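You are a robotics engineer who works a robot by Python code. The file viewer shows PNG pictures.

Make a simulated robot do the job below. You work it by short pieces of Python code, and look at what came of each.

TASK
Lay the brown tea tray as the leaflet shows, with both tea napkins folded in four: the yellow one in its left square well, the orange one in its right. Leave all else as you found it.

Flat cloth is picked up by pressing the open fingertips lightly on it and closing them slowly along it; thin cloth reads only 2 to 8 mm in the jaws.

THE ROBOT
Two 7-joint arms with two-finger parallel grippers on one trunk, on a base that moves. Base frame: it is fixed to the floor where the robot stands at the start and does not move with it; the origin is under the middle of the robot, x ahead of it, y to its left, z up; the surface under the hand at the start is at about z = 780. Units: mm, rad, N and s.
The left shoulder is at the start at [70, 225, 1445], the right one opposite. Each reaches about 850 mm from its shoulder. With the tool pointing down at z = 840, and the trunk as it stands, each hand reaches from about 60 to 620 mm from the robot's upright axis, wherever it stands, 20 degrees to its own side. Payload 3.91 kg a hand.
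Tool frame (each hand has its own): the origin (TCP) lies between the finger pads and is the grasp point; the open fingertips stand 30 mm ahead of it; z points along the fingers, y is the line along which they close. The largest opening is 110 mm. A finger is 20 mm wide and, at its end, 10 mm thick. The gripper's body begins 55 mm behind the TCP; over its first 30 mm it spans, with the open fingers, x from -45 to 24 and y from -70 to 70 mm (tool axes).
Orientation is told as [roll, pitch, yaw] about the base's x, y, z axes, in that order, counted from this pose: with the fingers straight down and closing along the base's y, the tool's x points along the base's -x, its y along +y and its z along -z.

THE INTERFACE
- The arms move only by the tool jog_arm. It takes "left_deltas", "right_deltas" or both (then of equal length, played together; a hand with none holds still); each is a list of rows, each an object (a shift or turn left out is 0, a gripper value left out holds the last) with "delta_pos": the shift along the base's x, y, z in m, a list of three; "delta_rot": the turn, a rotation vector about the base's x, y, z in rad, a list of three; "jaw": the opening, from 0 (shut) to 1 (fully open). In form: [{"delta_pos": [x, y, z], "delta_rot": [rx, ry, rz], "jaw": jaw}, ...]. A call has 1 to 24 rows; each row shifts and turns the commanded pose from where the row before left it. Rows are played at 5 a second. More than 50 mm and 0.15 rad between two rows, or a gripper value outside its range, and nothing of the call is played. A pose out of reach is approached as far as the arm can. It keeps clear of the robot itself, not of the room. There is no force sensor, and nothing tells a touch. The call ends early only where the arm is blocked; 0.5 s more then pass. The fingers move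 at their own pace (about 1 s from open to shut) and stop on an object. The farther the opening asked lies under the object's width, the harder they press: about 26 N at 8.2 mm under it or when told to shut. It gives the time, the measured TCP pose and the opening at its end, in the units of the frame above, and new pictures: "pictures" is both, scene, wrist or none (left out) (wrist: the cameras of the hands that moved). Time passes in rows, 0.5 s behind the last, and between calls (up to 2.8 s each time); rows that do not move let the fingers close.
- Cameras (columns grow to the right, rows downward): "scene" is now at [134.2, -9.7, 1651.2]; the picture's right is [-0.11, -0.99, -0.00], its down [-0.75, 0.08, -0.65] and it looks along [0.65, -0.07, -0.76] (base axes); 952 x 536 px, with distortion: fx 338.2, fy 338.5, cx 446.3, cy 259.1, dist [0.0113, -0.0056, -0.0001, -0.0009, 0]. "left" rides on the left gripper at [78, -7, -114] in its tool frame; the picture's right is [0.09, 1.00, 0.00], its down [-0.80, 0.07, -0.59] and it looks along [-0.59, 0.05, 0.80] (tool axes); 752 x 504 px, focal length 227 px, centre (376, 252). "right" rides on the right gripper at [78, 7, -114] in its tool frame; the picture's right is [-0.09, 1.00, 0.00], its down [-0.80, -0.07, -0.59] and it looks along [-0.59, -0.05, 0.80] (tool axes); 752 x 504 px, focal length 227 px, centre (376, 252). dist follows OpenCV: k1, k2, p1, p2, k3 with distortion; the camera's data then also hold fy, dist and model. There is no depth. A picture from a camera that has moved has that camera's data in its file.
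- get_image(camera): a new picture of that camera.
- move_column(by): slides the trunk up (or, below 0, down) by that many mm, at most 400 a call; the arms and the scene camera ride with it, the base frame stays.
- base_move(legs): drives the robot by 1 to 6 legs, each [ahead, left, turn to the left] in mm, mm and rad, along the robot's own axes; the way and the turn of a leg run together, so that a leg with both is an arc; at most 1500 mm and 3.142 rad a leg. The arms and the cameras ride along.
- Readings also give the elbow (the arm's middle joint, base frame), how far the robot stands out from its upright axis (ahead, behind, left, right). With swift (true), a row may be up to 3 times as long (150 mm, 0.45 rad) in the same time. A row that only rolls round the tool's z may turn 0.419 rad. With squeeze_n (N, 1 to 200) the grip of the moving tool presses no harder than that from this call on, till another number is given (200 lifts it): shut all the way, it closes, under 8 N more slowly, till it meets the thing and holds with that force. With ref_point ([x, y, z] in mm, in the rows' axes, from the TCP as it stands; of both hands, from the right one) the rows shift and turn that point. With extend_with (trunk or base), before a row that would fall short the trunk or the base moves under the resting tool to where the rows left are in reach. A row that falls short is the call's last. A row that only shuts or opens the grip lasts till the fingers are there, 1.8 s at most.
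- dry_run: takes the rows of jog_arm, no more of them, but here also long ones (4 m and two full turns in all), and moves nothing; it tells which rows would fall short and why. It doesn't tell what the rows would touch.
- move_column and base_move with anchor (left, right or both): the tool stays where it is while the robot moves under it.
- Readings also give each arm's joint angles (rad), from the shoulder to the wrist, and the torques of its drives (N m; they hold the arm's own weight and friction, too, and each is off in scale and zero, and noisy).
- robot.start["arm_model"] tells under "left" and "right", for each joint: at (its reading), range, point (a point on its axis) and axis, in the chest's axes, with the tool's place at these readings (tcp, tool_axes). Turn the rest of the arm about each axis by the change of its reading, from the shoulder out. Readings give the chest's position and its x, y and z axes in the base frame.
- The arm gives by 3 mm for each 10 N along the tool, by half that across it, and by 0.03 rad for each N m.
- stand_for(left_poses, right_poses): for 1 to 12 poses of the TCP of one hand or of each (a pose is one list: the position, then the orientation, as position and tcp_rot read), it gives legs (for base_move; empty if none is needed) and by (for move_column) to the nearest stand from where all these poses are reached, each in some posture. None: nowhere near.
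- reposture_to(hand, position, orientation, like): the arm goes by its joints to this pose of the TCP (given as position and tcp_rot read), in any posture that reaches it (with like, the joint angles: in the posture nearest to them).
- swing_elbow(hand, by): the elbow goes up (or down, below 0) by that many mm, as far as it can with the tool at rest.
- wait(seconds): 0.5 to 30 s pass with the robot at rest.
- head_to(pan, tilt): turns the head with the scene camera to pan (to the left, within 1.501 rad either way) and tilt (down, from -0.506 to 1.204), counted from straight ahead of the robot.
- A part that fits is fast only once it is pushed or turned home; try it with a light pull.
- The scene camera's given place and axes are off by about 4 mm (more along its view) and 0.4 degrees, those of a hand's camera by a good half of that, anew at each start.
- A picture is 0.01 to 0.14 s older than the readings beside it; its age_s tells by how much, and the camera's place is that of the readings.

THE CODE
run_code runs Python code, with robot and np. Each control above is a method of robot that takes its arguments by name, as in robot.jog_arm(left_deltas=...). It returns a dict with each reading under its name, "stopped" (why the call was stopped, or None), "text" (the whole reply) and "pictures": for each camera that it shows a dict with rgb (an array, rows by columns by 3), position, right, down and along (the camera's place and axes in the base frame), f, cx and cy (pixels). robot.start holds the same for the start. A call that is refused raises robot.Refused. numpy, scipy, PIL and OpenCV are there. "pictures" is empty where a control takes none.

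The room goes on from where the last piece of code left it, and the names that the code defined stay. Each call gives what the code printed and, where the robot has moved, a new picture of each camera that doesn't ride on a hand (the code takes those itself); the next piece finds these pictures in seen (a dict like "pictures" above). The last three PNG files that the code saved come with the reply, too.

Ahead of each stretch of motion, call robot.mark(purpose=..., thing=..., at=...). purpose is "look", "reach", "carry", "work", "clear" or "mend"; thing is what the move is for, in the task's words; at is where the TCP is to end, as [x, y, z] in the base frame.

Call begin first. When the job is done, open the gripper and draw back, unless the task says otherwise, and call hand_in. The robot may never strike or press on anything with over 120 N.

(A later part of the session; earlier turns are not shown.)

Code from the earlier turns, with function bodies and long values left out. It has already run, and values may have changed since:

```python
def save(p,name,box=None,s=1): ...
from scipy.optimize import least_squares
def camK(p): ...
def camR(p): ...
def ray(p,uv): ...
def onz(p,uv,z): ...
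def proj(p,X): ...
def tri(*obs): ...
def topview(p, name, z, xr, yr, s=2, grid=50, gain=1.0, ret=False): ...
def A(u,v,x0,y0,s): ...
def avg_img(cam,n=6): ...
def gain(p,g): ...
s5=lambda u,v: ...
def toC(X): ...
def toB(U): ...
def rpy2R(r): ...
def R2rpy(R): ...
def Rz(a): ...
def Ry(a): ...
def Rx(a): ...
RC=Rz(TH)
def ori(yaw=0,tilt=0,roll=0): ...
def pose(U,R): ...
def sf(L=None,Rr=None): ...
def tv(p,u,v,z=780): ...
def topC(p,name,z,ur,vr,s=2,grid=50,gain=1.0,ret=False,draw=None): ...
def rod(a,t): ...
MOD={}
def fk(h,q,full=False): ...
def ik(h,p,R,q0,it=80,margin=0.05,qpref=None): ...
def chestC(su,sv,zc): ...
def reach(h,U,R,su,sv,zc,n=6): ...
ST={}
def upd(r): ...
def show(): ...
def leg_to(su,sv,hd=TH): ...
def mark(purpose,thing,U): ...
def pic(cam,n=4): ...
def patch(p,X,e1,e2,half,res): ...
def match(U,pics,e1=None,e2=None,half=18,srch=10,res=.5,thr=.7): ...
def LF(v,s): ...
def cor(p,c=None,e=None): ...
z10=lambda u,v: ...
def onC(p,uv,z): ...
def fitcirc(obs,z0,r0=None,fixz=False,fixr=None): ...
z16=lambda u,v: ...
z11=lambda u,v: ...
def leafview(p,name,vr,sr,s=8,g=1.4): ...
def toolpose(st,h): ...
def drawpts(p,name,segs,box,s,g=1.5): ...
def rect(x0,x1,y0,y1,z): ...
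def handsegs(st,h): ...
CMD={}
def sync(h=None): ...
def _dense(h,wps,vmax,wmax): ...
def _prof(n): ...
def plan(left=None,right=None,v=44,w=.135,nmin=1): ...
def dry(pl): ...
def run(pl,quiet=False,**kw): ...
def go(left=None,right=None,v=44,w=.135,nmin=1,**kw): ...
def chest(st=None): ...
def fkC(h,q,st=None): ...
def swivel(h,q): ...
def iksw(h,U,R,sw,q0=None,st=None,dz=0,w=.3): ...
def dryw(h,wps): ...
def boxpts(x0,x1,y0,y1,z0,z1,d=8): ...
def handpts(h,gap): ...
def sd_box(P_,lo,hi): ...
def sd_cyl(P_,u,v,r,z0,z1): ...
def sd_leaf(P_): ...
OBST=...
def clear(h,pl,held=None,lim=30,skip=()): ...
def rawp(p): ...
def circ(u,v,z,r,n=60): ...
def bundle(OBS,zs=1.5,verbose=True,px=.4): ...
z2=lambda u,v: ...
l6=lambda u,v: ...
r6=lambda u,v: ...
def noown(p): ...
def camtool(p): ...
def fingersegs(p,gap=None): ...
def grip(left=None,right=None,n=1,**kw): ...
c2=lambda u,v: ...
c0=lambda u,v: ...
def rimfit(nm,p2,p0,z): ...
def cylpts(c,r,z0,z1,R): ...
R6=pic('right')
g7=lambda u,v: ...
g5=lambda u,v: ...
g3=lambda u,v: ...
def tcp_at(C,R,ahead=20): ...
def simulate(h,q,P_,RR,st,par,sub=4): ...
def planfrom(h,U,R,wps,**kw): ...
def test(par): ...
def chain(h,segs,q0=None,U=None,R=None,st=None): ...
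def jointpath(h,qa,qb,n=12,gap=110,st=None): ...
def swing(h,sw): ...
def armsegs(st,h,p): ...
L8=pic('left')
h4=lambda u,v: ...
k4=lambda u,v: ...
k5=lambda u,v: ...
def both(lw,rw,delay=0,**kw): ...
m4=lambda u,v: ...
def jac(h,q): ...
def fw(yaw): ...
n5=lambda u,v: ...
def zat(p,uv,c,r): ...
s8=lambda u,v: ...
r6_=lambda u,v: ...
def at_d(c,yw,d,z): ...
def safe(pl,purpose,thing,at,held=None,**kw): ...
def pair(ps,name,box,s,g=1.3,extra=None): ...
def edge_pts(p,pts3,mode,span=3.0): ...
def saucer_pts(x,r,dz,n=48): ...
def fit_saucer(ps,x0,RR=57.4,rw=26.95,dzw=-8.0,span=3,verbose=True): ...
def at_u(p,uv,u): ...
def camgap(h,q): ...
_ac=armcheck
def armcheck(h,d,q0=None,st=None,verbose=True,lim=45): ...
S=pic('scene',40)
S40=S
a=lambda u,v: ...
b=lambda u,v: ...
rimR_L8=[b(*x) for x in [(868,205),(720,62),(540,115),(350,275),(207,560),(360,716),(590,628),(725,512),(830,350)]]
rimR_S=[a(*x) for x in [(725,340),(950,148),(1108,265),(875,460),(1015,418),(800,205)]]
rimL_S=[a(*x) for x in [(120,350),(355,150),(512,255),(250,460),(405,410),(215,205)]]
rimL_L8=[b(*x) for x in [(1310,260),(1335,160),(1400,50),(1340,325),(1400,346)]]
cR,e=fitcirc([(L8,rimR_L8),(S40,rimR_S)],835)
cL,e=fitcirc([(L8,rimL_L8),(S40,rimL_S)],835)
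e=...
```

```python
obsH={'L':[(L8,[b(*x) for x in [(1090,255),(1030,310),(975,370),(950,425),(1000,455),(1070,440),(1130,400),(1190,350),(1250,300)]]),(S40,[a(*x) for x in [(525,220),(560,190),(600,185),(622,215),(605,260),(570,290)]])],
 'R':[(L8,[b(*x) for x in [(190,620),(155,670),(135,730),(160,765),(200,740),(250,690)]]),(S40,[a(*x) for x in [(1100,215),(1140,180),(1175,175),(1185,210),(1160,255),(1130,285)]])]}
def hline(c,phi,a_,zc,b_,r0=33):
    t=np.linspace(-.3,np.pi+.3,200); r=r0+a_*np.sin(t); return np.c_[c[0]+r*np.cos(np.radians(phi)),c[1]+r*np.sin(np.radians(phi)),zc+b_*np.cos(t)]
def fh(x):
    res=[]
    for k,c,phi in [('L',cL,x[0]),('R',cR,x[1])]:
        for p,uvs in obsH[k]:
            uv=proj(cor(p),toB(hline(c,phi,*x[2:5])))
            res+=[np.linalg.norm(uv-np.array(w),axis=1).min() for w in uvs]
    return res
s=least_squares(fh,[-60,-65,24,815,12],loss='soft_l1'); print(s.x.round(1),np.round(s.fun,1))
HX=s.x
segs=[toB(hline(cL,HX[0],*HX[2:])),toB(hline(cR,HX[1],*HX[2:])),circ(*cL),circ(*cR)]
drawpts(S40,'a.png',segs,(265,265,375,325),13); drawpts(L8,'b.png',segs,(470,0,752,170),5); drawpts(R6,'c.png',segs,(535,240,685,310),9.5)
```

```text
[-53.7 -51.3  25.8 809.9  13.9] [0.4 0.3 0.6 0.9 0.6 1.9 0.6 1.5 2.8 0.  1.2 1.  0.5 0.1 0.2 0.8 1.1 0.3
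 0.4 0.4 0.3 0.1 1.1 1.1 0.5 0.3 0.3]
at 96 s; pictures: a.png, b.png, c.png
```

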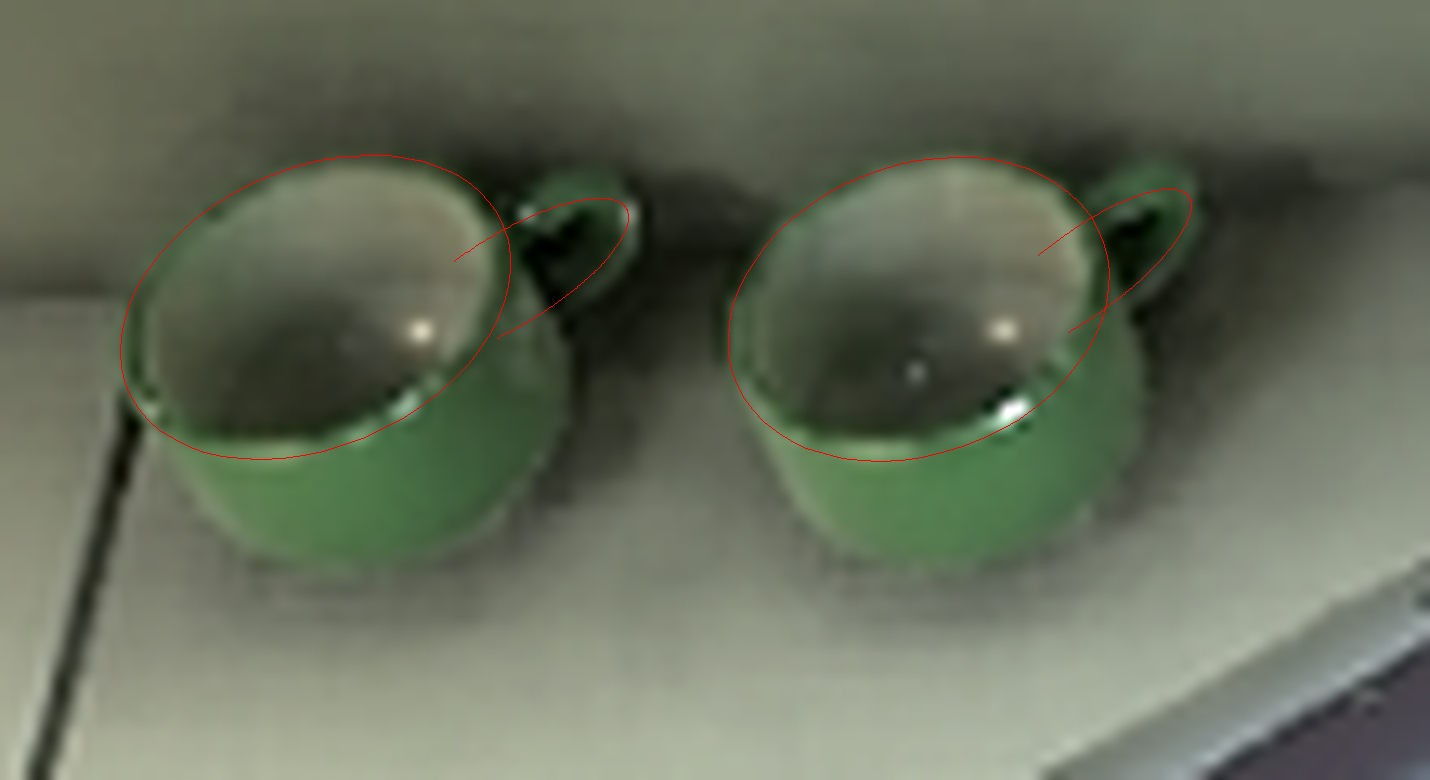

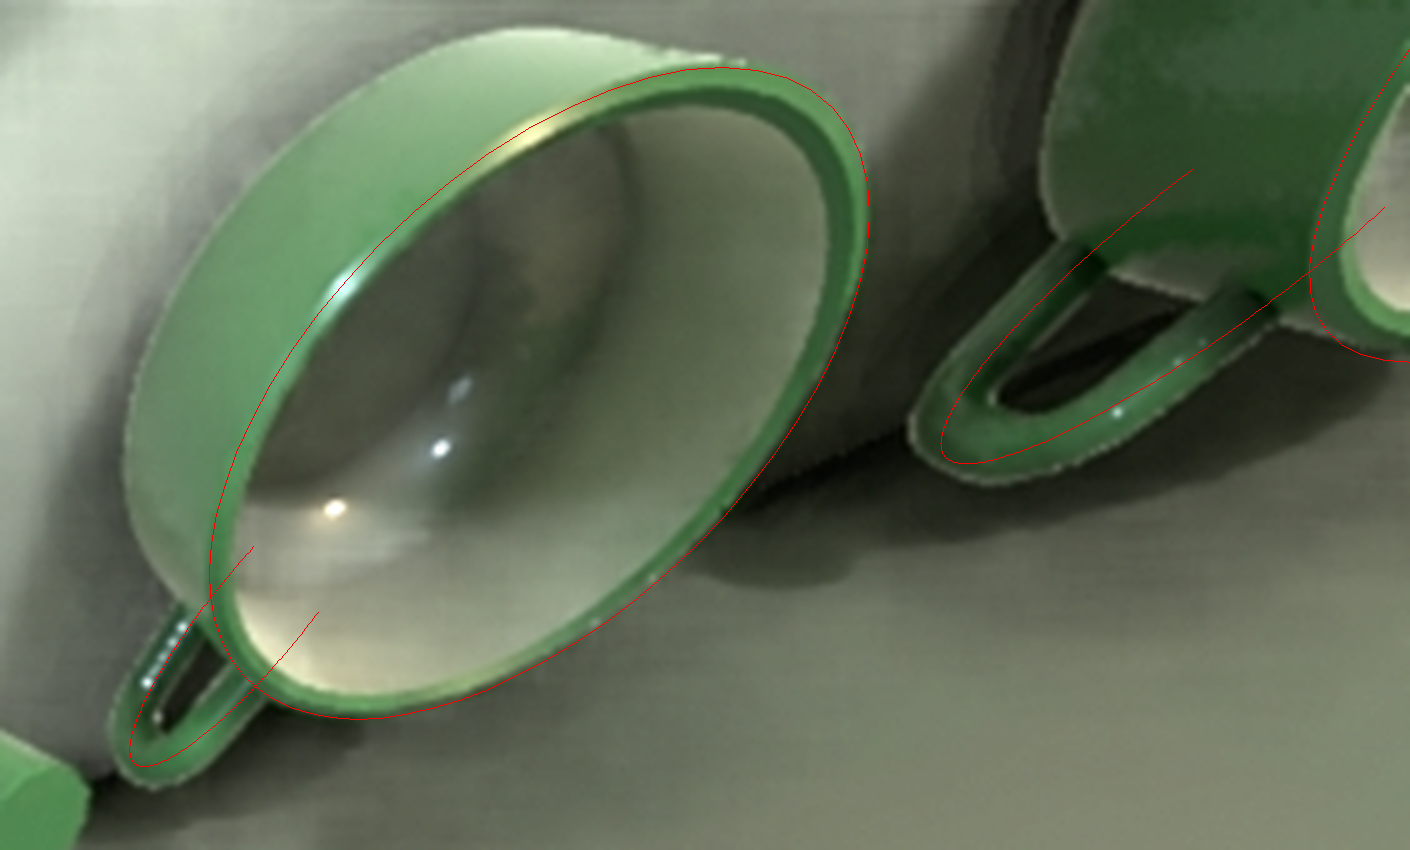

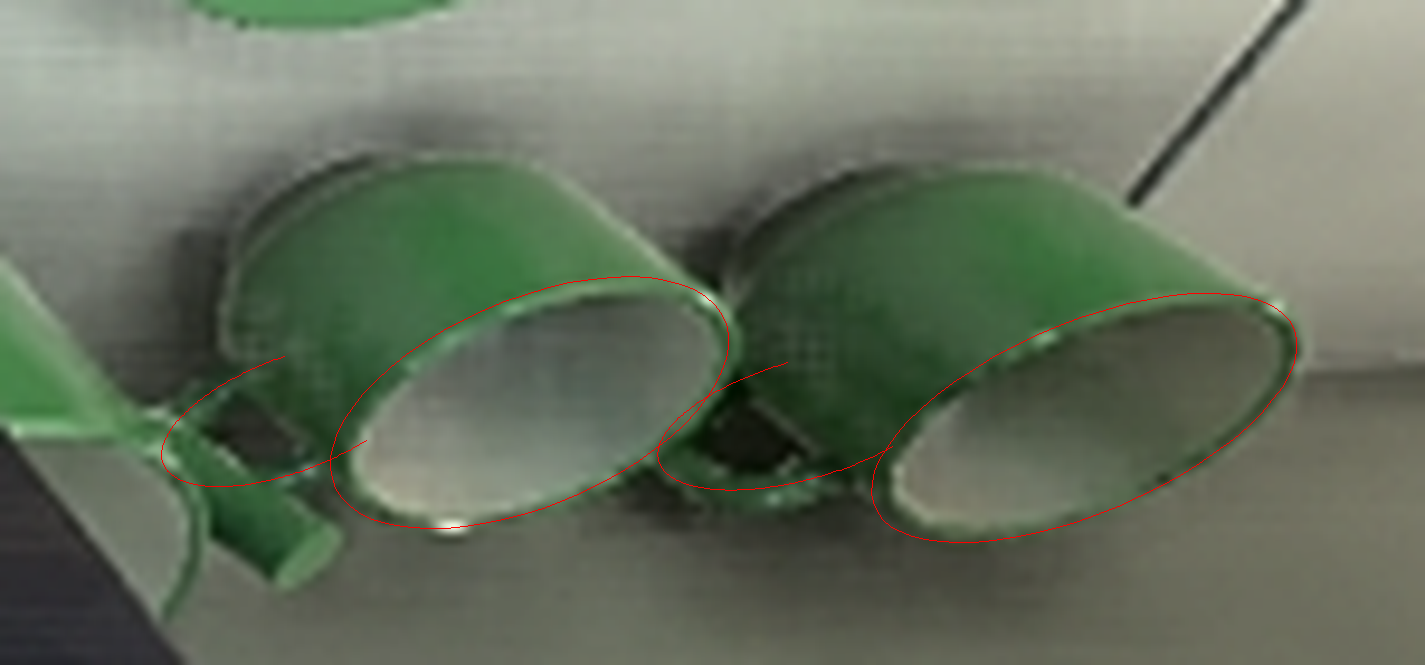

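```python
print(MOD['left']['rng'].round(2))
print(chest(None))
```

```text
[[-1.15  2.97]
 [-0.4   2.57]
 [-2.57  2.57]
 [ 0.03  2.51]
 [-1.47  1.47]
 [-2.01  2.01]
 [-3.    3.  ]]
(array([ 225. ,  146.5, 1331.3]), array([[ 0.97019623,  0.242302  ,  0.00300394],
       [-0.24229697,  0.97020018, -0.00194402],
       [-0.00338547,  0.00115823,  0.9999936 ]]))
at 96 s; pictures: none, as the robot has not moved
```

```python
def sd_pts(Pn,Q_,r): 
    return np.linalg.norm(Pn[:,None,:]-Q_[None],axis=2).min(1)-r
HL=hline(cL,-54,26,812,14)[20:-20:8]; HR=hline(cR,-54,26,812,14)[20:-20:8]
OBST['cupL']=lambda P_:sd_cyl(P_,848.3,520.3,36.2,780,834); OBST['cupR']=lambda P_:sd_cyl(P_,835,404.3,36.2,780,834)
OBST['hL']=lambda P_:sd_pts(P_,HL,3); OBST['hR']=lambda P_:sd_pts(P_,HR,3)
def poseclear(h,U,R,gap,skip=(),top=4):
    out=[]
    for k,X_ in handpts(h,gap).items():
        W=np.array(U)+X_@(RC.T@R).T
        for o,f in OBST.items():
            if o in skip: continue
            out.append((round(float(f(W).min()),1),k,o))
    return sorted(out)[:top]
for nm,c in [('R',(835,404.3)),('L',(848.3,520.3))]:
  for yaw in (-10,-20,-30,-40,-54):
    for tilt in (20,30,40):
        R=ori(yaw,tilt); U=tcp_at([*c,816],R,16)
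        print(nm,yaw,tilt,poseclear('left',U,R,88,skip=('cup'+nm,),top=3))
```

```text
R -10 20 [(19.4, 'finger', 'counter'), (21.1, 'finger', 'hR'), (21.4, 'finger', 'cupL')]
R -10 30 [(18.9, 'finger', 'counter'), (21.0, 'finger', 'hR'), (21.4, 'finger', 'cupL')]
R -10 40 [(18.8, 'finger', 'counter'), (21.3, 'finger', 'cupL'), (21.5, 'finger', 'hR')]
R -20 20 [(19.1, 'finger', 'cupL'), (19.4, 'finger', 'counter'), (24.2, 'finger', 'wall')]
R -20 30 [(18.7, 'finger', 'cupL'), (18.9, 'finger', 'counter'), (22.8, 'finger', 'wall')]
R -20 40 [(18.4, 'finger', 'cupL'), (18.8, 'finger', 'counter'), (21.9, 'finger', 'wall')]
R -30 20 [(16.7, 'finger', 'wall'), (19.4, 'finger', 'counter'), (19.5, 'finger', 'cupL')]
R -30 30 [(15.4, 'finger', 'wall'), (16.8, 'finger', 'cupL'), (18.9, 'finger', 'counter')]
R -30 40 [(14.4, 'finger', 'cupL'), (14.6, 'finger', 'wall'), (18.8, 'finger', 'counter')]
R -40 20 [(10.4, 'finger', 'wall'), (18.8, 'body', 'wall'), (19.4, 'finger', 'counter')]
R -40 30 [(9.3, 'finger', 'wall'), (18.9, 'finger', 'counter'), (18.9, 'finger', 'cupL')]
R -40 40 [(8.5, 'finger', 'wall'), (14.0, 'finger', 'cupL'), (18.8, 'finger', 'counter')]
R -54 20 [(4.0, 'finger', 'wall'), (8.5, 'body', 'wall'), (19.4, 'finger', 'counter')]
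R -54 30 [(3.1, 'finger', 'wall'), (16.1, 'body', 'wall'), (18.9, 'finger', 'counter')]
R -54 40 [(2.5, 'finger', 'wall'), (18.8, 'finger', 'counter'), (18.8, 'finger', 'cupL')]
L -10 20 [(18.9, 'body', 'wall'), (19.4, 'finger', 'counter'), (19.4, 'finger', 'wall')]
L -10 30 [(17.9, 'finger', 'wall'), (18.9, 'finger', 'counter'), (20.6, 'finger', 'hL')]
L -10 40 [(16.9, 'finger', 'wall'), (18.8, 'finger', 'counter'), (21.1, 'finger', 'hL')]
L -20 20 [(10.9, 'finger', 'wall'), (13.8, 'body', 'wall'), (19.4, 'finger', 'counter')]
L -20 30 [(9.5, 'finger', 'wall'), (18.9, 'finger', 'counter'), (24.1, 'finger', 'cupR')]
L -20 40 [(8.6, 'finger', 'wall'), (18.8, 'finger', 'counter'), (24.3, 'finger', 'cupR')]
L -30 20 [(3.4, 'finger', 'wall'), (9.6, 'body', 'wall'), (19.4, 'finger', 'counter')]
L -30 30 [(2.1, 'finger', 'wall'), (18.9, 'finger', 'counter'), (22.2, 'body', 'wall')]
L -30 40 [(1.3, 'finger', 'wall'), (18.8, 'finger', 'counter'), (24.7, 'finger', 'cupR')]
L -40 20 [(-2.9, 'finger', 'wall'), (5.5, 'body', 'wall'), (19.4, 'finger', 'counter')]
L -40 30 [(-4.0, 'finger', 'wall'), (15.4, 'body', 'wall'), (18.9, 'finger', 'counter')]
L -40 40 [(-4.8, 'finger', 'wall'), (18.8, 'finger', 'counter'), (25.0, 'body', 'wall')]
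L -54 20 [(-9.3, 'finger', 'wall'), (-4.8, 'body', 'wall'), (19.4, 'finger', 'counter')]
L -54 30 [(-10.2, 'finger', 'wall'), (2.8, 'body', 'wall'), (18.9, 'finger', 'counter')]
L -54 40 [(-10.8, 'finger', 'wall'), (10.2, 'body', 'wall'), (18.8, 'finger', 'counter')]
at 96 s; pictures: none, as the robot has not moved
```

```python
def scan(h,U,R,sws=(-30,0,20,40,60,80),st=None,dz=0):
    out=[]
    for sw in sws:
        best=None
        sg=1 if h=='left' else -1
        for q0 in ([.5,.4,-.3*sg,1.5,0,-.8,1.5*sg],[.7,.1,-1.2*sg,1.2,-1.2*sg,-.8,2.5*sg],[.5,.4,0,1.5,0,-1,-1.5*sg],[.5,.4,0,1.5,0,-1,0]):
            q,e=iksw(h,U,R,sw,q0,st,dz)
            sc=e+abs(swivel(h,q)-sw)*.2
            if best is None or sc<best[0]: best=(sc,q,e)
        _,q,e=best; rg=MOD[h]['rng']; mg=np.minimum(q-rg[:,0],rg[:,1]-q)
        out.append('   sw%d e%.0f q%s mg%.2f(j%d) cam%.0f'%(swivel(h,q),e,q.round(2),mg.min(),mg.argmin()+1,camgap(h,q)))
    print('\n'.join(out))
for yaw,tilt in [(-30,30),(-40,35)]:
    for nm,c,y in [('pickR',(835,404.3,816),yaw),('pickL',(848.3,520.3,816),yaw),('placeR',(541.5,152,826),yaw+54),('placeL',(544,498,826),yaw+54)]:
        R=ori(y,tilt); print(nm,y,tilt); scan('left',tcp_at(c,R,16),R,(0,25,50))
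```

```text
pickR -30 30
   sw0 e0 q[ 0.46  0.02  0.2   0.94 -0.47 -0.94 -0.27] mg0.43(j2) cam32
   sw24 e0 q[ 0.52  0.22 -0.13  0.88 -0.67 -0.75  0.18] mg0.62(j2) cam41
   sw50 e0 q[ 0.63  0.38 -0.53  0.86 -0.74 -0.52  0.55] mg0.72(j5) cam58
pickL -30 30
   sw0 e0 q[ 0.63  0.16  0.43  0.66 -0.51 -0.93 -0.51] mg0.56(j2) cam33
   sw25 e0 q[ 0.67  0.3   0.13  0.57 -0.71 -0.73 -0.15] mg0.53(j4) cam42
   sw49 e0 q[ 0.74  0.4  -0.22  0.5  -0.81 -0.5   0.14] mg0.47(j4) cam56
placeR 24 30
   sw39 e1 q[ 0.47  0.18 -1.41  1.57 -0.45 -1.6   2.23] mg0.41(j6) cam84
   sw32 e1 q[ 0.44 -0.   -1.68  1.36  1.45 -1.55  0.61] mg0.02(j5) cam0
   sw43 e0 q[ 0.52  0.04 -1.32  1.4  -1.3  -1.58  2.98] mg0.02(j7) cam102
placeL 24 30
   sw0 e0 q[-0.58 -0.09  0.08  2.03  0.29 -0.92  0.02] mg0.31(j2) cam32
   sw25 e0 q[-0.6   0.31 -0.09  2.03  0.24 -0.97  0.49] mg0.49(j4) cam31
   sw49 e0 q[-0.54  0.7  -0.28  2.03  0.12 -1.    1.  ] mg0.48(j4) cam45
pickR -40 35
   sw0 e0 q[ 0.51  0.05  0.3   0.84 -0.65 -0.87 -0.4 ] mg0.45(j2) cam35
   sw25 e0 q[ 0.55  0.22 -0.05  0.78 -0.79 -0.64 -0.02] mg0.63(j2) cam47
   sw49 e0 q[ 0.64  0.38 -0.46  0.78 -0.8  -0.38  0.33] mg0.66(j5) cam63
pickL -40 35
   sw0 e0 q[ 0.71  0.2   0.58  0.48 -0.59 -0.91 -0.77] mg0.44(j4) cam36
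   sw25 e0 q[ 0.75  0.29  0.36  0.36 -0.72 -0.75 -0.55] mg0.33(j4) cam43
   sw50 e0 q[ 0.81  0.34  0.18  0.27 -0.78 -0.62 -0.42] mg0.24(j4) cam50
placeR 14 35
   sw0 e0 q[ 0.05 -0.06 -1.28  1.42  1.41 -0.99  0.14] mg0.05(j5) cam29
   sw25 e0 q[ 0.32  0.03 -1.61  1.41  1.45 -1.3   0.41] mg0.02(j5) cam13
   sw50 e0 q[ 0.61  0.23 -1.65  1.63 -0.21 -1.53  2.06] mg0.47(j6) cam80
placeL 14 35
   sw0 e0 q[-0.63 -0.15  0.21  2.03 -0.02 -0.78  0.  ] mg0.25(j2) cam40
   sw25 e0 q[-0.68  0.24  0.02  2.03  0.07 -0.78  0.38] mg0.48(j1) cam40
   sw50 e0 q[-0.64  0.64 -0.2   2.03  0.15 -0.8   0.76] mg0.48(j4) cam46
at 96 s; pictures: none, as the robot has not moved
```

```python
def ikbest(h,U,R,sws=(0,25,50),D=(0,0,0),j7s=(0,1.6,-1.6)):
    out=[]; sg=1 if h=='left' else -1; rg=MOD[h]['rng']
    for sw in sws:
        best=None
        for j7 in j7s:
            q,e=iksw(h,np.array(U)-D,R,sw,[.3,.3,0,1.4,0,-.9,j7])
            sc=e+abs(swivel(h,q)-sw)*.2
            if best is None or sc<best[0]: best=(sc,q,e)
            if sc<.5: break
        _,q,e=best; mg=np.minimum(q-rg[:,0],rg[:,1]-q)
        out.append((round(float(min(mg.min(),q[5]+1.75)-e/20),2),round(swivel(h,q)),q.round(2)))
    return out
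def T(c,yaw,tilt,ah=16): R=ori(yaw,tilt); return tcp_at(c,R,ah),R
poses={'R cupR pick':('right',)+T((835,404.3,816),-12,25),'R cup place':('right',)+T((541.5,152,826),42,25),
 'L cupL pick':('left',)+T((848,520,816),-15,25),'L cup place':('left',)+T((544,498,826),39,25),
 'R sugar pick':('right',)+T((840,97,822),10,20),'R sugar place':('right',)+T((384,361,828),50,20),
 'R cream pick':('right',)+T((837,-7,835),-50,20),'R cream place':('right',)+T((383.5,287,841),40,20),
 'R lidC pick':('right',)+T((834,-134,802),-15,25),'R lidC place':('right',)+T((383.5,287,875),45,25),
 'L sugar pick':('left',)+T((840,97,822),-35,20),'L sugar place':('left',)+T((384,361,828),-35,20),
 'L cream pick':('left',)+T((837,-7,835),-60,20),'L cream place':('left',)+T((383.5,287,841),30,20)}
for D in [(0,0,0),(0,70,0),(0,130,0),(30,100,0)]:
    print('D',D)
    for k,(h,U,R) in poses.items():
        o=ikbest(h,U,R,D=np.array(D)); print('  %-14s'%k,[(x[0],x[1]) for x in o],max(o,key=lambda x:x[0])[2])
save(gain(S40,2.2),'a.png',(390,255,600,420),7)
```

```text
D (0, 0, 0)
  R cupR pick    [(-4.59, 42), (-4.59, 43), (-4.59, 45)] [ 0.83 -0.38 -1.04  0.47 -0.2  -0.92  1.43]
  R cup place    [(0.58, 0), (0.6, 25), (0.61, 50)] [ 0.26  0.69 -1.06  1.91 -0.58 -0.88  1.04]
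  L cupL pick    [(0.52, 0), (0.67, 25), (0.61, 50)] [ 0.61  0.29 -0.    0.71 -0.59 -0.82  0.17]
  L cup place    [(0.37, 0), (0.52, 25), (0.51, 50)] [-0.48  0.35 -0.21  1.99  0.47 -1.18  0.6 ]
  R sugar pick   [(0.28, 0), (0.44, 25), (0.52, 50)] [ 0.81  0.12 -0.74  0.69 -0.67 -0.81  1.03]
  R sugar place  [(0.47, 0), (0.47, 25), (0.41, 50)] [-0.01  0.07 -1.43  1.68  0.61 -1.25 -0.06]
  R cream pick   [(0.32, 0), (0.48, 25), (0.55, 50)] [ 0.84  0.15 -0.69  0.65 -0.62 -1.13  1.89]
  R cream place  [(0.5, 0), (0.4, 25), (0.46, 50)] [-0.06  0.23 -1.46  1.87  0.97 -1.24 -0.22]
  R lidC pick    [(0.48, 0), (0.67, 25), (0.78, 50)] [ 0.62  0.43 -0.52  0.82 -0.52 -0.77  1.08]
  R lidC place   [(0.45, 0), (0.43, 25), (0.5, 50)] [ 0.69  0.27 -1.75  2.01 -0.92 -1.25  1.99]
  L sugar pick   [(-0.97, 11), (-0.95, 26), (-0.96, 49)] [ 0.93 -0.38 -0.33  0.18 -0.12 -0.79 -0.  ]
  L sugar place  [(0.12, 0), (0.21, 25), (0.25, 50)] [-0.69  1.01 -0.58  2.27 -0.04 -0.82  0.56]
  L cream pick   [(-3.58, 32), (-3.57, 35), (-3.57, 40)] [ 0.9  -0.38 -0.53  0.32 -0.44 -0.77  0.01]
  L cream place  [(-0.03, 6), (0.12, 25), (0.07, 50)] [ 0.18  0.69 -1.39  2.14 -0.57 -1.63  2.51]
D (0, 70, 0)
  R cupR pick    [(-2.51, 36), (-2.5, 40), (-2.5, 44)] [ 0.86 -0.38 -0.95  0.36 -0.15 -0.91  1.3 ]
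  R cup place    [(0.49, 0), (0.56, 25), (0.55, 50)] [-0.3   0.45 -0.3   1.96 -0.72 -0.93  0.48]
  L cupL pick    [(0.45, 0), (0.63, 25), (0.73, 50)] [ 0.69  0.37 -0.51  0.76 -0.7  -0.64  0.71]
  L cup place    [(0.36, 0), (0.49, 25), (0.41, 50)] [-0.27  0.45 -0.64  1.94  0.95 -1.26  0.5 ]
  R sugar pick   [(0.36, 0), (0.53, 25), (0.64, 50)] [ 0.76  0.24 -0.65  0.76 -0.72 -0.79  0.96]
  R sugar place  [(0.53, 0), (0.5, 25), (0.62, 50)] [ 0.65  0.26 -1.76  1.86 -0.79 -1.13  1.75]
  R cream pick   [(0.4, 0), (0.52, 25), (0.65, 50)] [ 0.8   0.27 -0.61  0.69 -0.63 -1.1   1.8 ]
  R cream place  [(0.45, 0), (0.42, 25), (0.44, 50)] [-0.2   0.46 -1.3   2.06  0.77 -1.17 -0.15]
  R lidC pick    [(0.56, 0), (0.7, 25), (0.65, 50)] [ 0.56  0.32 -0.04  0.74 -0.33 -0.84  0.48]
  R lidC place   [(0.32, 0), (0.3, 25), (0.31, 50)] [-0.23  0.53 -1.3   2.19  0.75 -1.12 -0.23]
  L sugar pick   [(-2.69, 29), (-2.68, 34), (-2.68, 40)] [ 0.88 -0.38 -0.62  0.31 -0.29 -0.77  0.37]
  L sugar place  [(0.29, 0), (0.29, 25), (0.29, 50)] [-0.69  0.64 -0.68  2.22  0.25 -0.97  0.05]
  L cream pick   [(-5.63, 41), (-5.62, 43), (-5.62, 46)] [ 0.88 -0.38 -0.78  0.41 -0.51 -0.68  0.3 ]
  L cream place  [(-0.13, 0), (0.03, 25), (-0.09, 50)] [ 0.29  0.47 -1.58  2.02 -0.12 -1.72  2.21]
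D (0, 130, 0)
  R cupR pick    [(-0.97, 23), (-0.94, 32), (-0.94, 46)] [ 0.88 -0.38 -0.82  0.26 -0.05 -0.88  1.1 ]
  R cup place    [(0.38, 0), (0.55, 25), (0.55, 50)] [-0.39  0.35 -0.01  1.95 -0.92 -0.88  0.38]
  L cupL pick    [(0.39, 0), (0.58, 25), (0.71, 50)] [ 0.71  0.31 -0.62  0.8  -0.66 -0.68  0.81]
  L cup place    [(0.09, 0), (0.09, 25), (0.24, 50)] [ 0.25  0.64 -0.93  1.86 -1.14 -1.42  2.77]
  R sugar pick   [(0.41, 0), (0.59, 25), (0.71, 50)] [ 0.73  0.32 -0.55  0.76 -0.76 -0.77  0.87]
  R sugar place  [(0.48, 0), (0.47, 25), (0.49, 50)] [ 0.65  0.5  -1.8   2.02 -0.58 -1.11  1.54]
  R cream pick   [(0.47, 0), (0.56, 25), (0.64, 50)] [ 0.79  0.34 -0.53  0.68 -0.61 -1.06  1.68]
  R cream place  [(0.32, 0), (0.31, 25), (0.31, 50)] [-0.43  0.62 -1.01  2.19  0.46 -1.09 -0.04]
  R lidC pick    [(0.54, 0), (0.5, 25), (0.42, 50)] [ 0.66  0.25  0.35  0.58 -0.07 -0.84 -0.11]
  R lidC place   [(0.2, 0), (0.2, 25), (0.2, 50)] [-0.51  0.69 -0.94  2.31  0.38 -1.03 -0.08]
  L sugar pick   [(-4.39, 37), (-4.39, 40), (-4.39, 43)] [ 0.86 -0.38 -0.78  0.4  -0.35 -0.75  0.58]
  L sugar place  [(0.38, 0), (0.37, 25), (0.36, 50)] [-0.36  0.6  -1.11  2.13  0.59 -1.07  0.01]
  L cream pick   [(-7.52, 48), (-7.52, 50), (-7.52, 52)] [ 0.88 -0.38 -0.95  0.48 -0.53 -0.62  0.48]
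  L cream place  [(-0.18, 0), (-0.02, 25), (-0.2, 50)] [ 0.33  0.27 -1.65  1.86  0.06 -1.77  2.08]
D (30, 100, 0)
  R cupR pick    [(-0.82, 28), (-0.79, 35), (-0.78, 45)] [ 0.86 -0.38 -0.99  0.34 -0.2  -0.92  1.36]
  R cup place    [(0.45, 0), (0.48, 25), (0.47, 50)] [-0.47  0.43 -0.16  2.03 -0.73 -0.89  0.38]
  L cupL pick    [(0.42, 0), (0.64, 25), (0.75, 50)] [ 0.59  0.42 -0.57  0.99 -0.72 -0.69  0.86]
  L cup place    [(0.2, 0), (0.2, 25), (0.35, 50)] [ 0.02  0.84 -0.92  2.03 -0.3  -1.4   2.06]
  R sugar pick   [(0.39, 0), (0.6, 25), (0.67, 50)] [ 0.65  0.36 -0.61  0.97 -0.8  -0.81  1.03]
  R sugar place  [(0.54, 0), (0.5, 25), (0.55, 50)] [ 0.69  0.33 -1.89  1.97 -0.69 -1.17  1.76]
  R cream pick   [(0.43, 0), (0.47, 25), (0.63, 50)] [ 0.69  0.38 -0.56  0.89 -0.75 -1.12  1.9 ]
  R cream place  [(0.37, 0), (0.35, 25), (0.35, 50)] [-0.2   0.6  -1.39  2.14  0.8  -1.12 -0.08]
  R lidC pick    [(0.57, 0), (0.76, 25), (0.78, 50)] [ 0.53  0.54 -0.3   0.82 -0.59 -0.7   0.92]
  R lidC place   [(0.25, 0), (0.24, 25), (0.22, 50)] [-0.22  0.68 -1.4   2.26  0.8  -1.05 -0.17]
  L sugar pick   [(-2.62, 33), (-2.61, 37), (-2.61, 42)] [ 0.85 -0.38 -0.77  0.39 -0.36 -0.78  0.56]
  L sugar place  [(0.32, 0), (0.31, 25), (0.3, 50)] [-0.38  0.76 -1.18  2.19  0.6  -1.    0.1 ]
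  L cream pick   [(-5.73, 45), (-5.73, 47), (-5.72, 49)] [ 0.88 -0.38 -0.95  0.47 -0.56 -0.64  0.5 ]
  L cream place  [(-0.16, 0), (-0.02, 25), (-0.18, 50)] [ 0.35  0.36 -1.75  1.96  0.06 -1.77  2.18]
at 96 s; pictures: a.png
```

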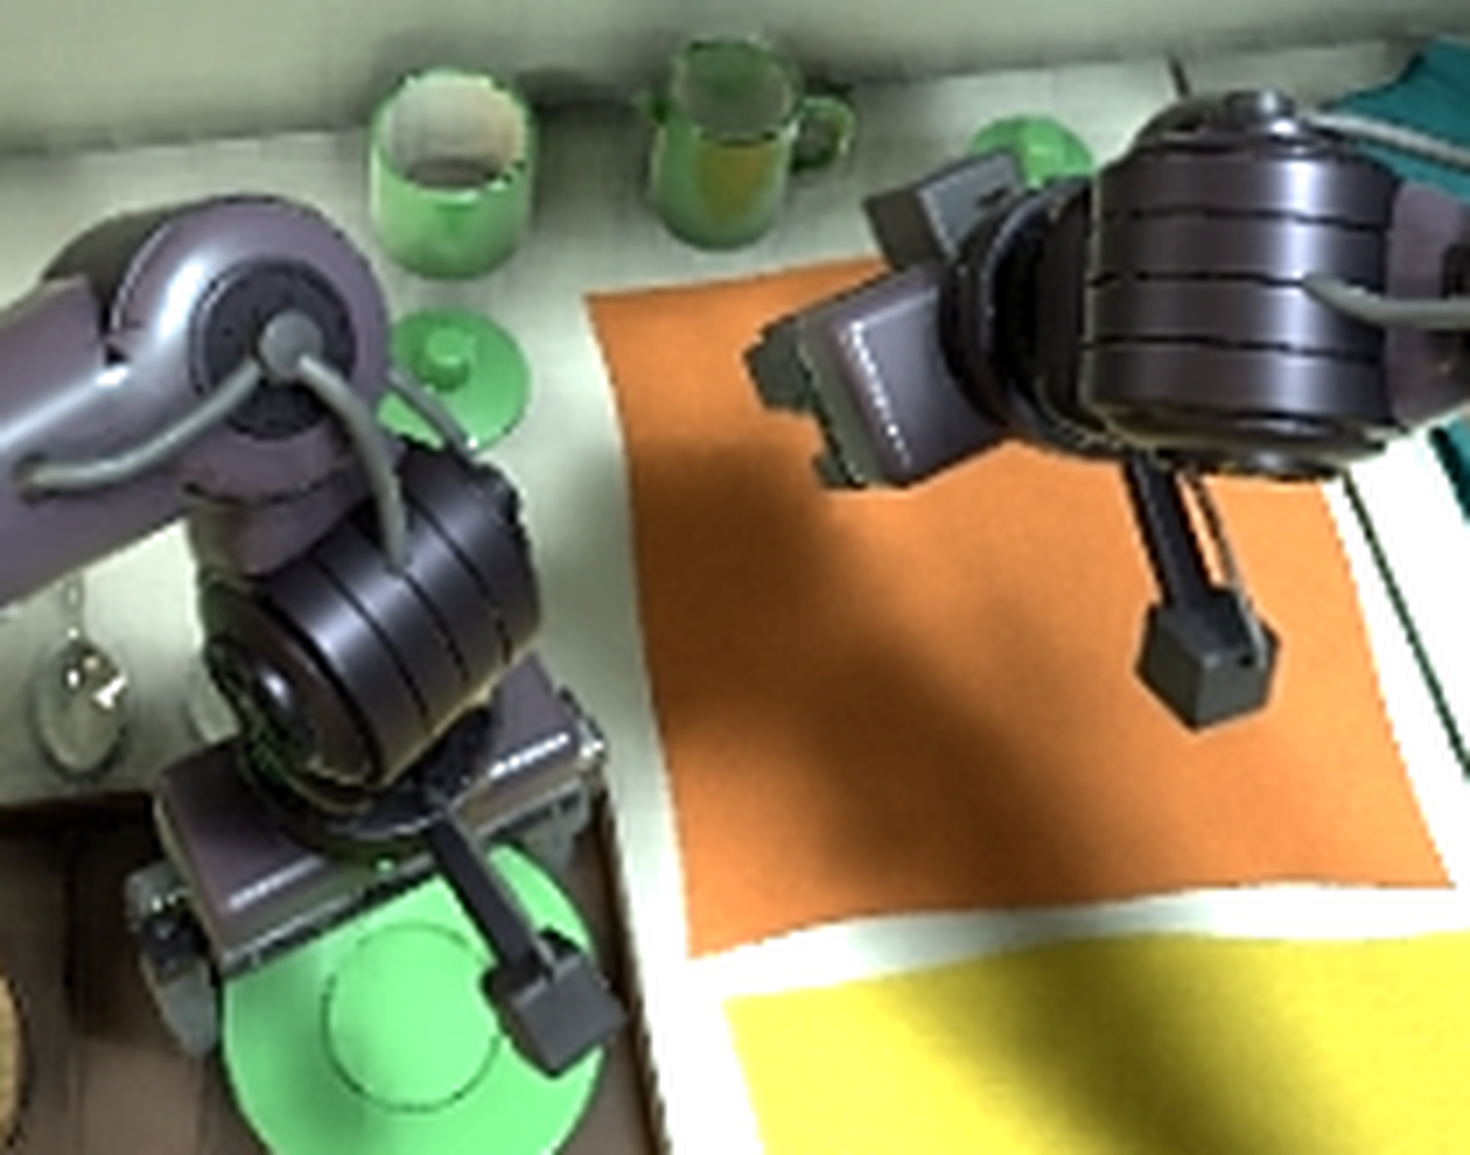

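```python
CUPR=np.array([835,404.3,816.]); CUPL=np.array([848.3,520.3,816.]); SAR=np.array([541.5,152,825.5]); SAL=np.array([544,498,825.5])
def cuptrip(c,dst,yaw,tilt,turn=54,via=None,via2=None):
    R=ori(yaw,tilt); G=tcp_at(c,R,16); z=(RC.T@R)[:,2]; R2=ori(yaw+turn,tilt); P=tcp_at(dst,R2,16)
    pre=G-z*62-fw(yaw)*8
    s1=(via or [])+[(pre,R,90),(G,R,90)]
    s2=[(G+[-6,0,22],R,0)]+(via2 or [])+[(P+[0,0,25],R2,0),(P,R2,0)]
    return s1,s2
U0=CMD['left'][0]
for yaw,tilt in [(-40,12),(-40,20),(-45,30),(-45,40),(-30,15)]:
    print('==',yaw,tilt, poseclear('left',*T(CUPR,yaw,tilt),90,skip=('cupR',),top=3))
    s1,s2=cuptrip(CUPR,SAR,yaw,tilt,via=[(U0+10*fw(20)+[0,0,35],ori(20),110),([680,240,900],ori((yaw+20)/2,tilt*.7),95)],via2=[([735,320,885],ori(yaw+10,tilt),0),([630,200,885],ori(yaw+40,tilt),0)])
    chain('left',[s1,s2])
```

```text
== -40 12 [(10.8, 'body', 'wall'), (10.9, 'finger', 'wall'), (20.2, 'finger', 'counter')]
left maxerr 0.5 margins [1.71 0.47 0.64 0.13 0.02 1.15 0.01] maxstep 0.27 swivel [59, 60, 75, 78, 82, 86, 89, 93, 96, 99, 103, 109, 118, 139, -171] end [ 1.17  0.07 -1.93  0.17 -0.89  0.37  1.18] [(('fore', 'shelf'), (-52, 11)), (('j5', 'shelf'), (-30, 7)), (('fore', 'leaflet'), (-23, 8))]
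   camgap [110, 110, 109, 108, 106, 103, 100, 98, 95, 94, 93, 94, 95, 96, 95]
left maxerr 9.1 margins [1.8  0.47 0.64 0.13 0.   0.95 0.  ] maxstep 0.42 swivel [-171, 139, 98, 89, 85, 81, 77, 73, 70, 67, 71, 66, 60, 59] end [ 0.72  0.1  -1.37  1.42 -1.43 -1.06  2.96] [(('fore', 'shelf'), (-26, 2)), (('j5', 'shelf'), (-8, 4)), (('fore', 'leaflet'), (4, 5))]
   camgap [95, 92, 85, 86, 88, 89, 92, 96, 101, 106, 110, 112, 112, 111]
== -40 20 [(9.8, 'finger', 'wall'), (18.8, 'body', 'wall'), (19.4, 'finger', 'counter')]
left maxerr 0.1 margins [1.78 0.5  0.93 0.58 0.01 1.15 0.03] maxstep 0.22 swivel [59, 71, 77, 84, 89, 95, 102, 110] end [ 1.13  0.37 -1.63  0.61 -0.8   0.09  1.13] [(('fore', 'shelf'), (-34, 12)), (('j5', 'shelf'), (-22, 8)), (('fore', 'leaflet'), (-6, 9))]
   camgap [110, 110, 110, 109, 108, 106, 103, 100, 97, 94, 93, 92, 93, 94, 95, 95]
left maxerr 10.4 margins [1.59 0.5  0.93 0.58 0.   0.53 0.09] maxstep 0.27 swivel [113, 109, 103, 97, 94, 90, 86, 82, 78, 73, 68, 52, 35, 40] end [ 0.48  0.13 -1.2   1.5  -1.21 -1.41  2.63] [(('fore', 'shelf'), (-16, 2)), (('j5', 'shelf'), (-1, 4)), (('fore', 'leaflet'), (17, 4))]
   camgap [95, 95, 93, 92, 91, 92, 95, 99, 103, 108, 111, 109, 100, 102]
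== -45 30 [(6.0, 'finger', 'wall'), (18.9, 'finger', 'counter'), (20.3, 'finger', 'cupL')]
left maxerr 0.0 margins [1.78 0.5  0.83 0.75 0.02 1.15 0.01] maxstep 0.23 swivel [59, 74, 79, 85, 92, 98, 105, 110] end [ 1.12  0.5  -1.73  0.79 -0.55  0.21  1.15] [(('fore', 'shelf'), (-7, 12)), (('j5', 'shelf'), (-1, 10)), (('fore', 'leaflet'), (17, 9))]
   camgap [110, 110, 110, 109, 108, 107, 104, 100, 96, 94, 92, 93, 95, 96, 96, 96]
left maxerr 0.0 margins [1.73 0.59 0.83 0.75 0.37 0.54 0.39] maxstep 0.22 swivel [111, 110, 105, 101, 98, 94, 89, 84, 77, 69, 59, 48, 50, 54] end [ 0.65  0.19 -1.52  1.58 -0.97 -1.41  2.61] [(('fore', 'shelf'), (4, 2)), (('j5', 'shelf'), (20, 4))]
   camgap [96, 96, 95, 93, 91, 91, 91, 94, 97, 100, 101, 99, 100, 102]
== -45 40 [(5.3, 'finger', 'wall'), (14.7, 'finger', 'cupL'), (18.8, 'finger', 'counter')]
left maxerr 0.0 margins [1.77 0.5  0.72 0.84 0.02 1.15 0.01] maxstep 0.24 swivel [59, 74, 78, 84, 91, 99, 106, 112, 112] end [ 1.1   0.59 -1.84  0.88 -0.25  0.28  1.24] [(('fore', 'shelf'), (27, 5)), (('j5', 'shelf'), (27, 5)), (('fore', 'leaflet'), (39, 5))]
   camgap [110, 110, 110, 110, 109, 108, 106, 102, 97, 94, 92, 92, 93, 95, 95, 95, 95]
left maxerr 0.0 margins [1.81 0.62 0.72 0.73 1.15 0.47 0.88] maxstep 0.23 swivel [112, 111, 109, 105, 101, 97, 92, 85, 77, 69, 63, 58, 58, 59] end [ 0.73  0.22 -1.84  1.64 -0.17 -1.51  2.12] [(('fore', 'shelf'), (35, 2))]
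   camgap [95, 95, 95, 94, 92, 89, 88, 87, 86, 83, 81, 80, 81, 83]
== -30 15 [(16.8, 'body', 'wall'), (17.0, 'finger', 'wall'), (19.6, 'finger', 'cupL')]
left maxerr 0.1 margins [1.77 0.5  0.96 0.46 0.01 1.15 0.03] maxstep 0.23 swivel [59, 59, 71, 74, 78, 82, 86, 89, 91, 94, 97, 101, 106, 112, 118] end [ 1.14  0.28 -1.6   0.5  -0.89  0.02  1.26] [(('fore', 'shelf'), (-45, 11)), (('j5', 'shelf'), (-27, 7)), (('fore', 'leaflet'), (-17, 8))]
   camgap [110, 110, 110, 109, 107, 104, 101, 99, 96, 95, 93, 93, 93, 94, 94]
left maxerr 23.7 margins [1.59 0.43 0.96 0.46 0.   0.56 0.  ] maxstep 0.26 swivel [118, 112, 103, 97, 93, 89, 86, 82, 78, 75, 67, 49, 42, 33] end [ 0.43  0.03 -1.03  1.39 -1.45 -1.45  2.87] [(('fore', 'shelf'), (-25, 3)), (('j5', 'shelf'), (-8, 4)), (('fore', 'leaflet'), (1, 4))]
   camgap [94, 94, 93, 92, 93, 95, 99, 103, 107, 111, 112, 111, 109, 106]
at 96 s; pictures: none, as the robot has not moved
```

```python
for yaw,tilt,sw in [(-42,40,0),(-42,40,30),(-42,30,10),(-42,30,40),(-40,14,10),(-40,14,35),(-42,50,0),(-42,50,30)]:
    print('==',yaw,tilt,sw)
    s1,s2=cuptrip(CUPR,SAR,yaw,tilt,via2=[([735,320,885],ori(yaw+10,tilt),0),([630,200,885],ori(yaw+40,tilt),0)])
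    G,R=s1[-1][:2]; q,e=iksw('left',G,R,sw,[.5,.2,0,.8,-.7,-.7,0])
    d=planfrom('left',G,R,s2); Q,E,b_=_ac('left',d,q)
    print('    cam',min(round(camgap('left',x)) for x in Q))
```

```text
== -42 40 0
left maxerr 0.0 margins [0.87 0.17 1.62 0.76 0.24 1.02 2.56] maxstep 0.38 swivel [0, -1, -5, -8, -10, -11, -10, -9, -11, -15, -21, -28, -30, -30] end [-0.27 -0.22 -0.94  1.47  1.2  -0.52 -0.08] []
    cam 29
== -42 40 30
left maxerr 0.8 margins [0.99 0.26 1.29 0.72 0.12 0.97 2.7 ] maxstep 0.41 swivel [30, 29, 25, 21, 18, 15, 13, 13, 14, 15, 13, -14, -18, -19] end [-0.16 -0.14 -1.08  1.45  1.28 -0.66  0.01] []
    cam 26
== -42 30 10
left maxerr 0.0 margins [1.18 0.38 0.91 0.73 0.47 0.49 2.15] maxstep 0.30 swivel [10, 9, 5, 1, 0, 1, 5, 11, 17, 25, 32, 39, 37, 34] end [ 0.42  0.17 -1.62  1.56  0.98 -1.45  0.85] []
    cam 8
== -42 30 40
left maxerr 0.0 margins [1.3  0.64 0.95 0.66 0.53 0.48 1.69] maxstep 0.27 swivel [40, 39, 35, 31, 28, 25, 23, 25, 28, 33, 37, 41, 41, 40] end [ 0.48  0.24 -1.61  1.63  0.49 -1.49  1.32] []
    cam 25
== -40 14 10
left maxerr 0.0 margins [1.29 0.34 1.46 0.61 0.92 0.42 1.91] maxstep 0.22 swivel [10, 8, 4, 0, -1, -1, 2, 5, 8, 12, 14, 17, 17, 17] end [ 0.18  0.15 -1.1   1.63  0.26 -1.52  1.09] [(('j5', 'wall'), (42, 0))]
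    cam 3
== -40 14 35
left maxerr 0.0 margins [1.31 0.43 1.55 0.48 0.44 0.42 1.44] maxstep 0.23 swivel [35, 32, 26, 19, 14, 10, 10, 10, 12, 13, 14, 16, 18, 19] end [ 0.19  0.16 -1.01  1.63 -0.3  -1.52  1.56] [(('j5', 'wall'), (42, 0))]
    cam 10
== -42 50 0
left maxerr 0.0 margins [0.6  0.   1.83 0.69 0.51 1.2  2.51] maxstep 0.34 swivel [0, -2, -6, -11, -16, -20, -24, -29, -36, -42, -48, -53, -54, -52] end [-0.48 -0.37 -0.73  1.46  0.96 -0.08 -0.18] [(('j5', 'pot'), (28, 6)), (('fore', 'pot'), (41, 6))]
    cam 38
== -42 50 30
left maxerr 0.0 margins [0.74 0.12 1.7  0.68 0.38 1.33 2.74] maxstep 0.38 swivel [30, 28, 24, 19, 14, 8, 1, -6, -15, -24, -32, -39, -42, -41] end [-0.38 -0.28 -0.86  1.43  1.08 -0.2  -0.07] [(('j5', 'pot'), (28, 6)), (('fore', 'pot'), (43, 6))]
    cam 45
at 96 s; pictures: none, as the robot has not moved
```

```python
Rg=ori(-42,40); G=tcp_at(CUPR,Rg,16); zt=(RC.T@Rg)[:,2]
PRE=G-zt*80
print(G,PRE)
wps=[(U0+10*fw(20)+[0,0,35],ori(20),110),([650,190,905],ori(0,20),100),([735,330,905],ori(-28,38),90),(PRE,Rg,88)]
pl=plan(left=wps); clear('left',pl); Q,E,b_=armcheck('left',pl['left']); dry(pl)
for q in Q: 
    p,R,pts=fkC('left',q,ST); print(p.round(),pts[3].round(),pts[4].round(),pts[5].round())
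```

```text
[827.35705142 411.18174181 828.25671109] [789.14230854 445.59045085 889.54026654]
left clearances [(('finger', 'saucerR'), (0.1, 0.0)), (('finger', 'tray'), (9.0, 0.0)), (('cam', 'pot'), (11.9, 8.9)), (('finger', 'counter'), (13.0, 0.0)), (('finger', 'trayrim'), (17.0, 1.0)), (('finger', 'cupL'), (27.5, 14.0))]
left maxerr 0.1 margins [1.77 0.5  0.73 0.83 0.   1.15 0.03] maxstep 0.25 swivel [59, 60, 70, 73, 76, 79, 82, 85, 90, 94, 98, 102, 106, 108, 110] end [ 1.2   0.89 -1.83  1.3  -0.32  0.13  1.28] [(('fore', 'shelf'), (16, 5)), (('j5', 'shelf'), (16, 5)), (('fore', 'leaflet'), (28, 5))]
   camgap [110, 110, 110, 110, 110, 109, 106, 102, 97, 93, 91, 92, 94, 95, 95]
14 rows; every row is in reach
[563. 162. 825.] [ 452.  431. 1110.] [ 607.  196. 1064.] [ 562.  161. 1015.]
[570. 162. 836.] [ 457.  431. 1115.] [ 615.  196. 1075.] [ 570.  162. 1026.]
[579. 165. 861.] [ 485.  438. 1146.] [ 618.  188. 1110.] [ 576.  165. 1051.]
[596. 170. 881.] [ 493.  446. 1157.] [ 615.  189. 1130.] [ 576.  168. 1069.]
[617. 176. 895.] [ 500.  455. 1169.] [ 614.  195. 1144.] [ 579.  173. 1081.]
[638. 184. 904.] [ 505.  468. 1180.] [ 614.  206. 1150.] [ 583.  183. 1085.]
[658. 196. 905.] [ 505.  491. 1189.] [ 613.  230. 1146.] [ 588.  200. 1082.]
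[678. 220. 905.] [ 498.  528. 1200.] [ 612.  274. 1139.] [ 596.  236. 1076.]
[697. 254. 905.] [ 485.  569. 1216.] [ 610.  327. 1130.] [ 607.  283. 1070.]
[716. 293. 905.] [ 467.  603. 1231.] [ 609.  382. 1120.] [ 618.  334. 1063.]
[735. 330. 905.] [ 449.  627. 1242.] [ 610.  432. 1109.] [ 632.  385. 1055.]
[754. 368. 902.] [ 441.  638. 1250.] [ 625.  474. 1107.] [ 655.  433. 1051.]
[772. 407. 896.] [ 437.  643. 1253.] [ 641.  513. 1101.] [ 677.  480. 1043.]
[784. 434. 892.] [ 438.  642. 1254.] [ 653.  540. 1096.] [ 692.  513. 1038.]
[789. 446. 890.] [ 439.  641. 1253.] [ 658.  551. 1094.] [ 698.  527. 1035.]
at 96 s; pictures: scene
```

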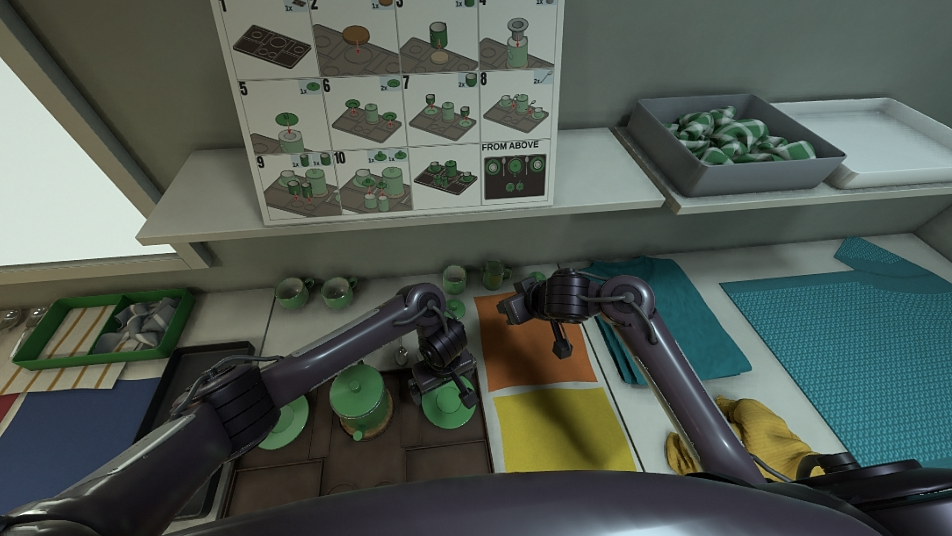

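```python
wps=[(U0+10*fw(20)+[0,0,35],ori(20),110),([625,180,905],ori(2,22),100),([705,280,928],ori(-20,38),92),([745,370,922],ori(-34,40),90),(PRE,Rg,88)]
pl=plan(left=wps); clear('left',pl); Q,E,b_=armcheck('left',pl['left'])
```

```text
left clearances [(('finger', 'saucerR'), (0.1, 0.0)), (('finger', 'tray'), (9.0, 0.0)), (('finger', 'counter'), (13.0, 0.0)), (('cam', 'pot'), (14.7, 9.6)), (('finger', 'trayrim'), (16.7, 1.0)), (('finger', 'cupL'), (27.5, 15.0))]
left maxerr 0.1 margins [1.7  0.5  0.66 0.72 0.   1.1  0.02] maxstep 0.27 swivel [59, 70, 74, 79, 88, 97, 105, 111] end [ 1.25  0.88 -1.91  1.3  -0.28  0.14  1.32] [(('fore', 'shelf'), (27, 15)), (('j5', 'shelf'), (27, 13))]
   camgap [110, 110, 110, 111, 111, 110, 109, 106, 101, 95, 92, 91, 92, 94, 95, 95]
at 96 s; pictures: none, as the robot has not moved
```

```python
wps=[(U0+10*fw(20)+[0,0,35],ori(20),110),([625,180,905],ori(2,22),100),([715,275,938],ori(-20,38),92),([755,370,932],ori(-34,40),90),(PRE,Rg,88)]
pl=plan(left=wps); clear('left',pl); Q,E,b_=armcheck('left',pl['left'])
if min(v[0] for v in b_.values())>=18:
    safe(pl,'reach','right cup',toB(G)) if False else None
```

```text
left clearances [(('finger', 'saucerR'), (0.1, 0.0)), (('finger', 'tray'), (9.0, 0.0)), (('finger', 'counter'), (13.0, 0.0)), (('finger', 'trayrim'), (16.7, 1.0)), (('finger', 'cupL'), (27.5, 15.0)), (('cam', 'pot'), (28.7, 9.6))]
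left maxerr 0.1 margins [1.7  0.5  0.69 0.74 0.   1.1  0.02] maxstep 0.26 swivel [59, 70, 74, 79, 88, 97, 104, 110] end [ 1.22  0.88 -1.87  1.3  -0.3   0.14  1.3 ] [(('fore', 'shelf'), (16, 12)), (('j5', 'shelf'), (16, 12)), (('fore', 'leaflet'), (40, 10))]
   camgap [110, 110, 110, 111, 111, 110, 109, 105, 101, 95, 92, 91, 92, 94, 95, 95]
at 96 s; pictures: none, as the robot has not moved
```

```python
wps=[(U0+10*fw(20)+[0,0,35],ori(20),110),([625,180,905],ori(2,22),100),([712,275,932],ori(-20,38),92),([752,370,924],ori(-34,40),90),(PRE,Rg,88)]
pl=plan(left=wps)
safe(pl,'reach','right cup',G)
print(swivel('left',ST['left_joint angles']))
```

```text
left clearances [(('finger', 'saucerR'), (0.1, 0.0)), (('finger', 'tray'), (9.0, 0.0)), (('finger', 'counter'), (13.0, 0.0)), (('finger', 'trayrim'), (16.7, 1.0)), (('cam', 'pot'), (22.1, 9.6)), (('finger', 'cupL'), (27.5, 15.0))]
left maxerr 0.1 margins [1.7  0.5  0.67 0.74 0.   1.1  0.02] maxstep 0.26 swivel [59, 70, 74, 79, 88, 97, 104, 110] end [ 1.24  0.88 -1.9   1.3  -0.29  0.14  1.31] [(('fore', 'shelf'), (24, 12)), (('j5', 'shelf'), (24, 12))]
   camgap [110, 110, 110, 111, 111, 110, 109, 106, 101, 95, 92, 91, 92, 94, 95, 95]
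15 rows; every row is in reach
err {'left': (array([ 0.4,  2.1, -0.1]), array([-0.24, -0.  , -0.1 ]))}
left C [789.5 447.6 889.4] z [ 0.477 -0.434 -0.764] y [ 0.67   0.742 -0.003] gap 88.0 q [ 1.29  0.89 -1.97  1.33 -0.24  0.15  1.35] elb [ 443.  641. 1268.]
right C [ 6.665e+02 -3.000e-01  9.457e+02] z [ 0.511  0.185 -0.84 ] y [-0.338  0.941  0.002] gap 35.8 q [-0.    0.48 -0.1   1.95 -1.05 -0.96  1.06] elb [ 266. -167. 1066.]
base [175.7 195.3   0. ] -0.1 chest z 1329.8 t 99.3 stopped None
114.08456402669161
at 99 s; pictures: scene
```

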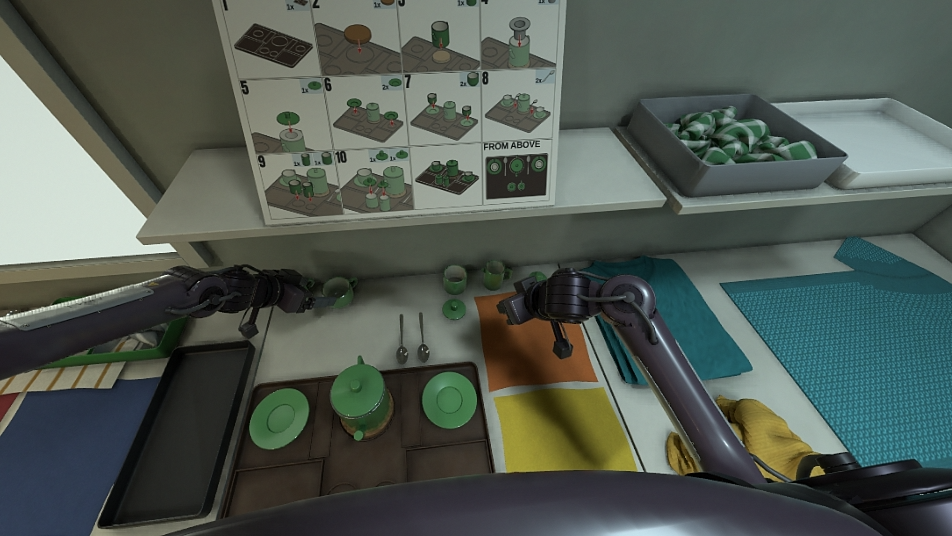

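```python
L21=pic('left',12); S41=pic('scene',30)
segs=[toB(hline(cL,HX[0],*HX[2:])),toB(hline(cR,HX[1],*HX[2:])),circ(*cL),circ(*cR)]+fingersegs(L21)
drawpts(L21,'a.png',segs,(0,0,752,504),2)
save(gain(L21,1.5),'b.png',(250,170,560,400),5)
```

```text
at 99 s; pictures: a.png, b.png
```

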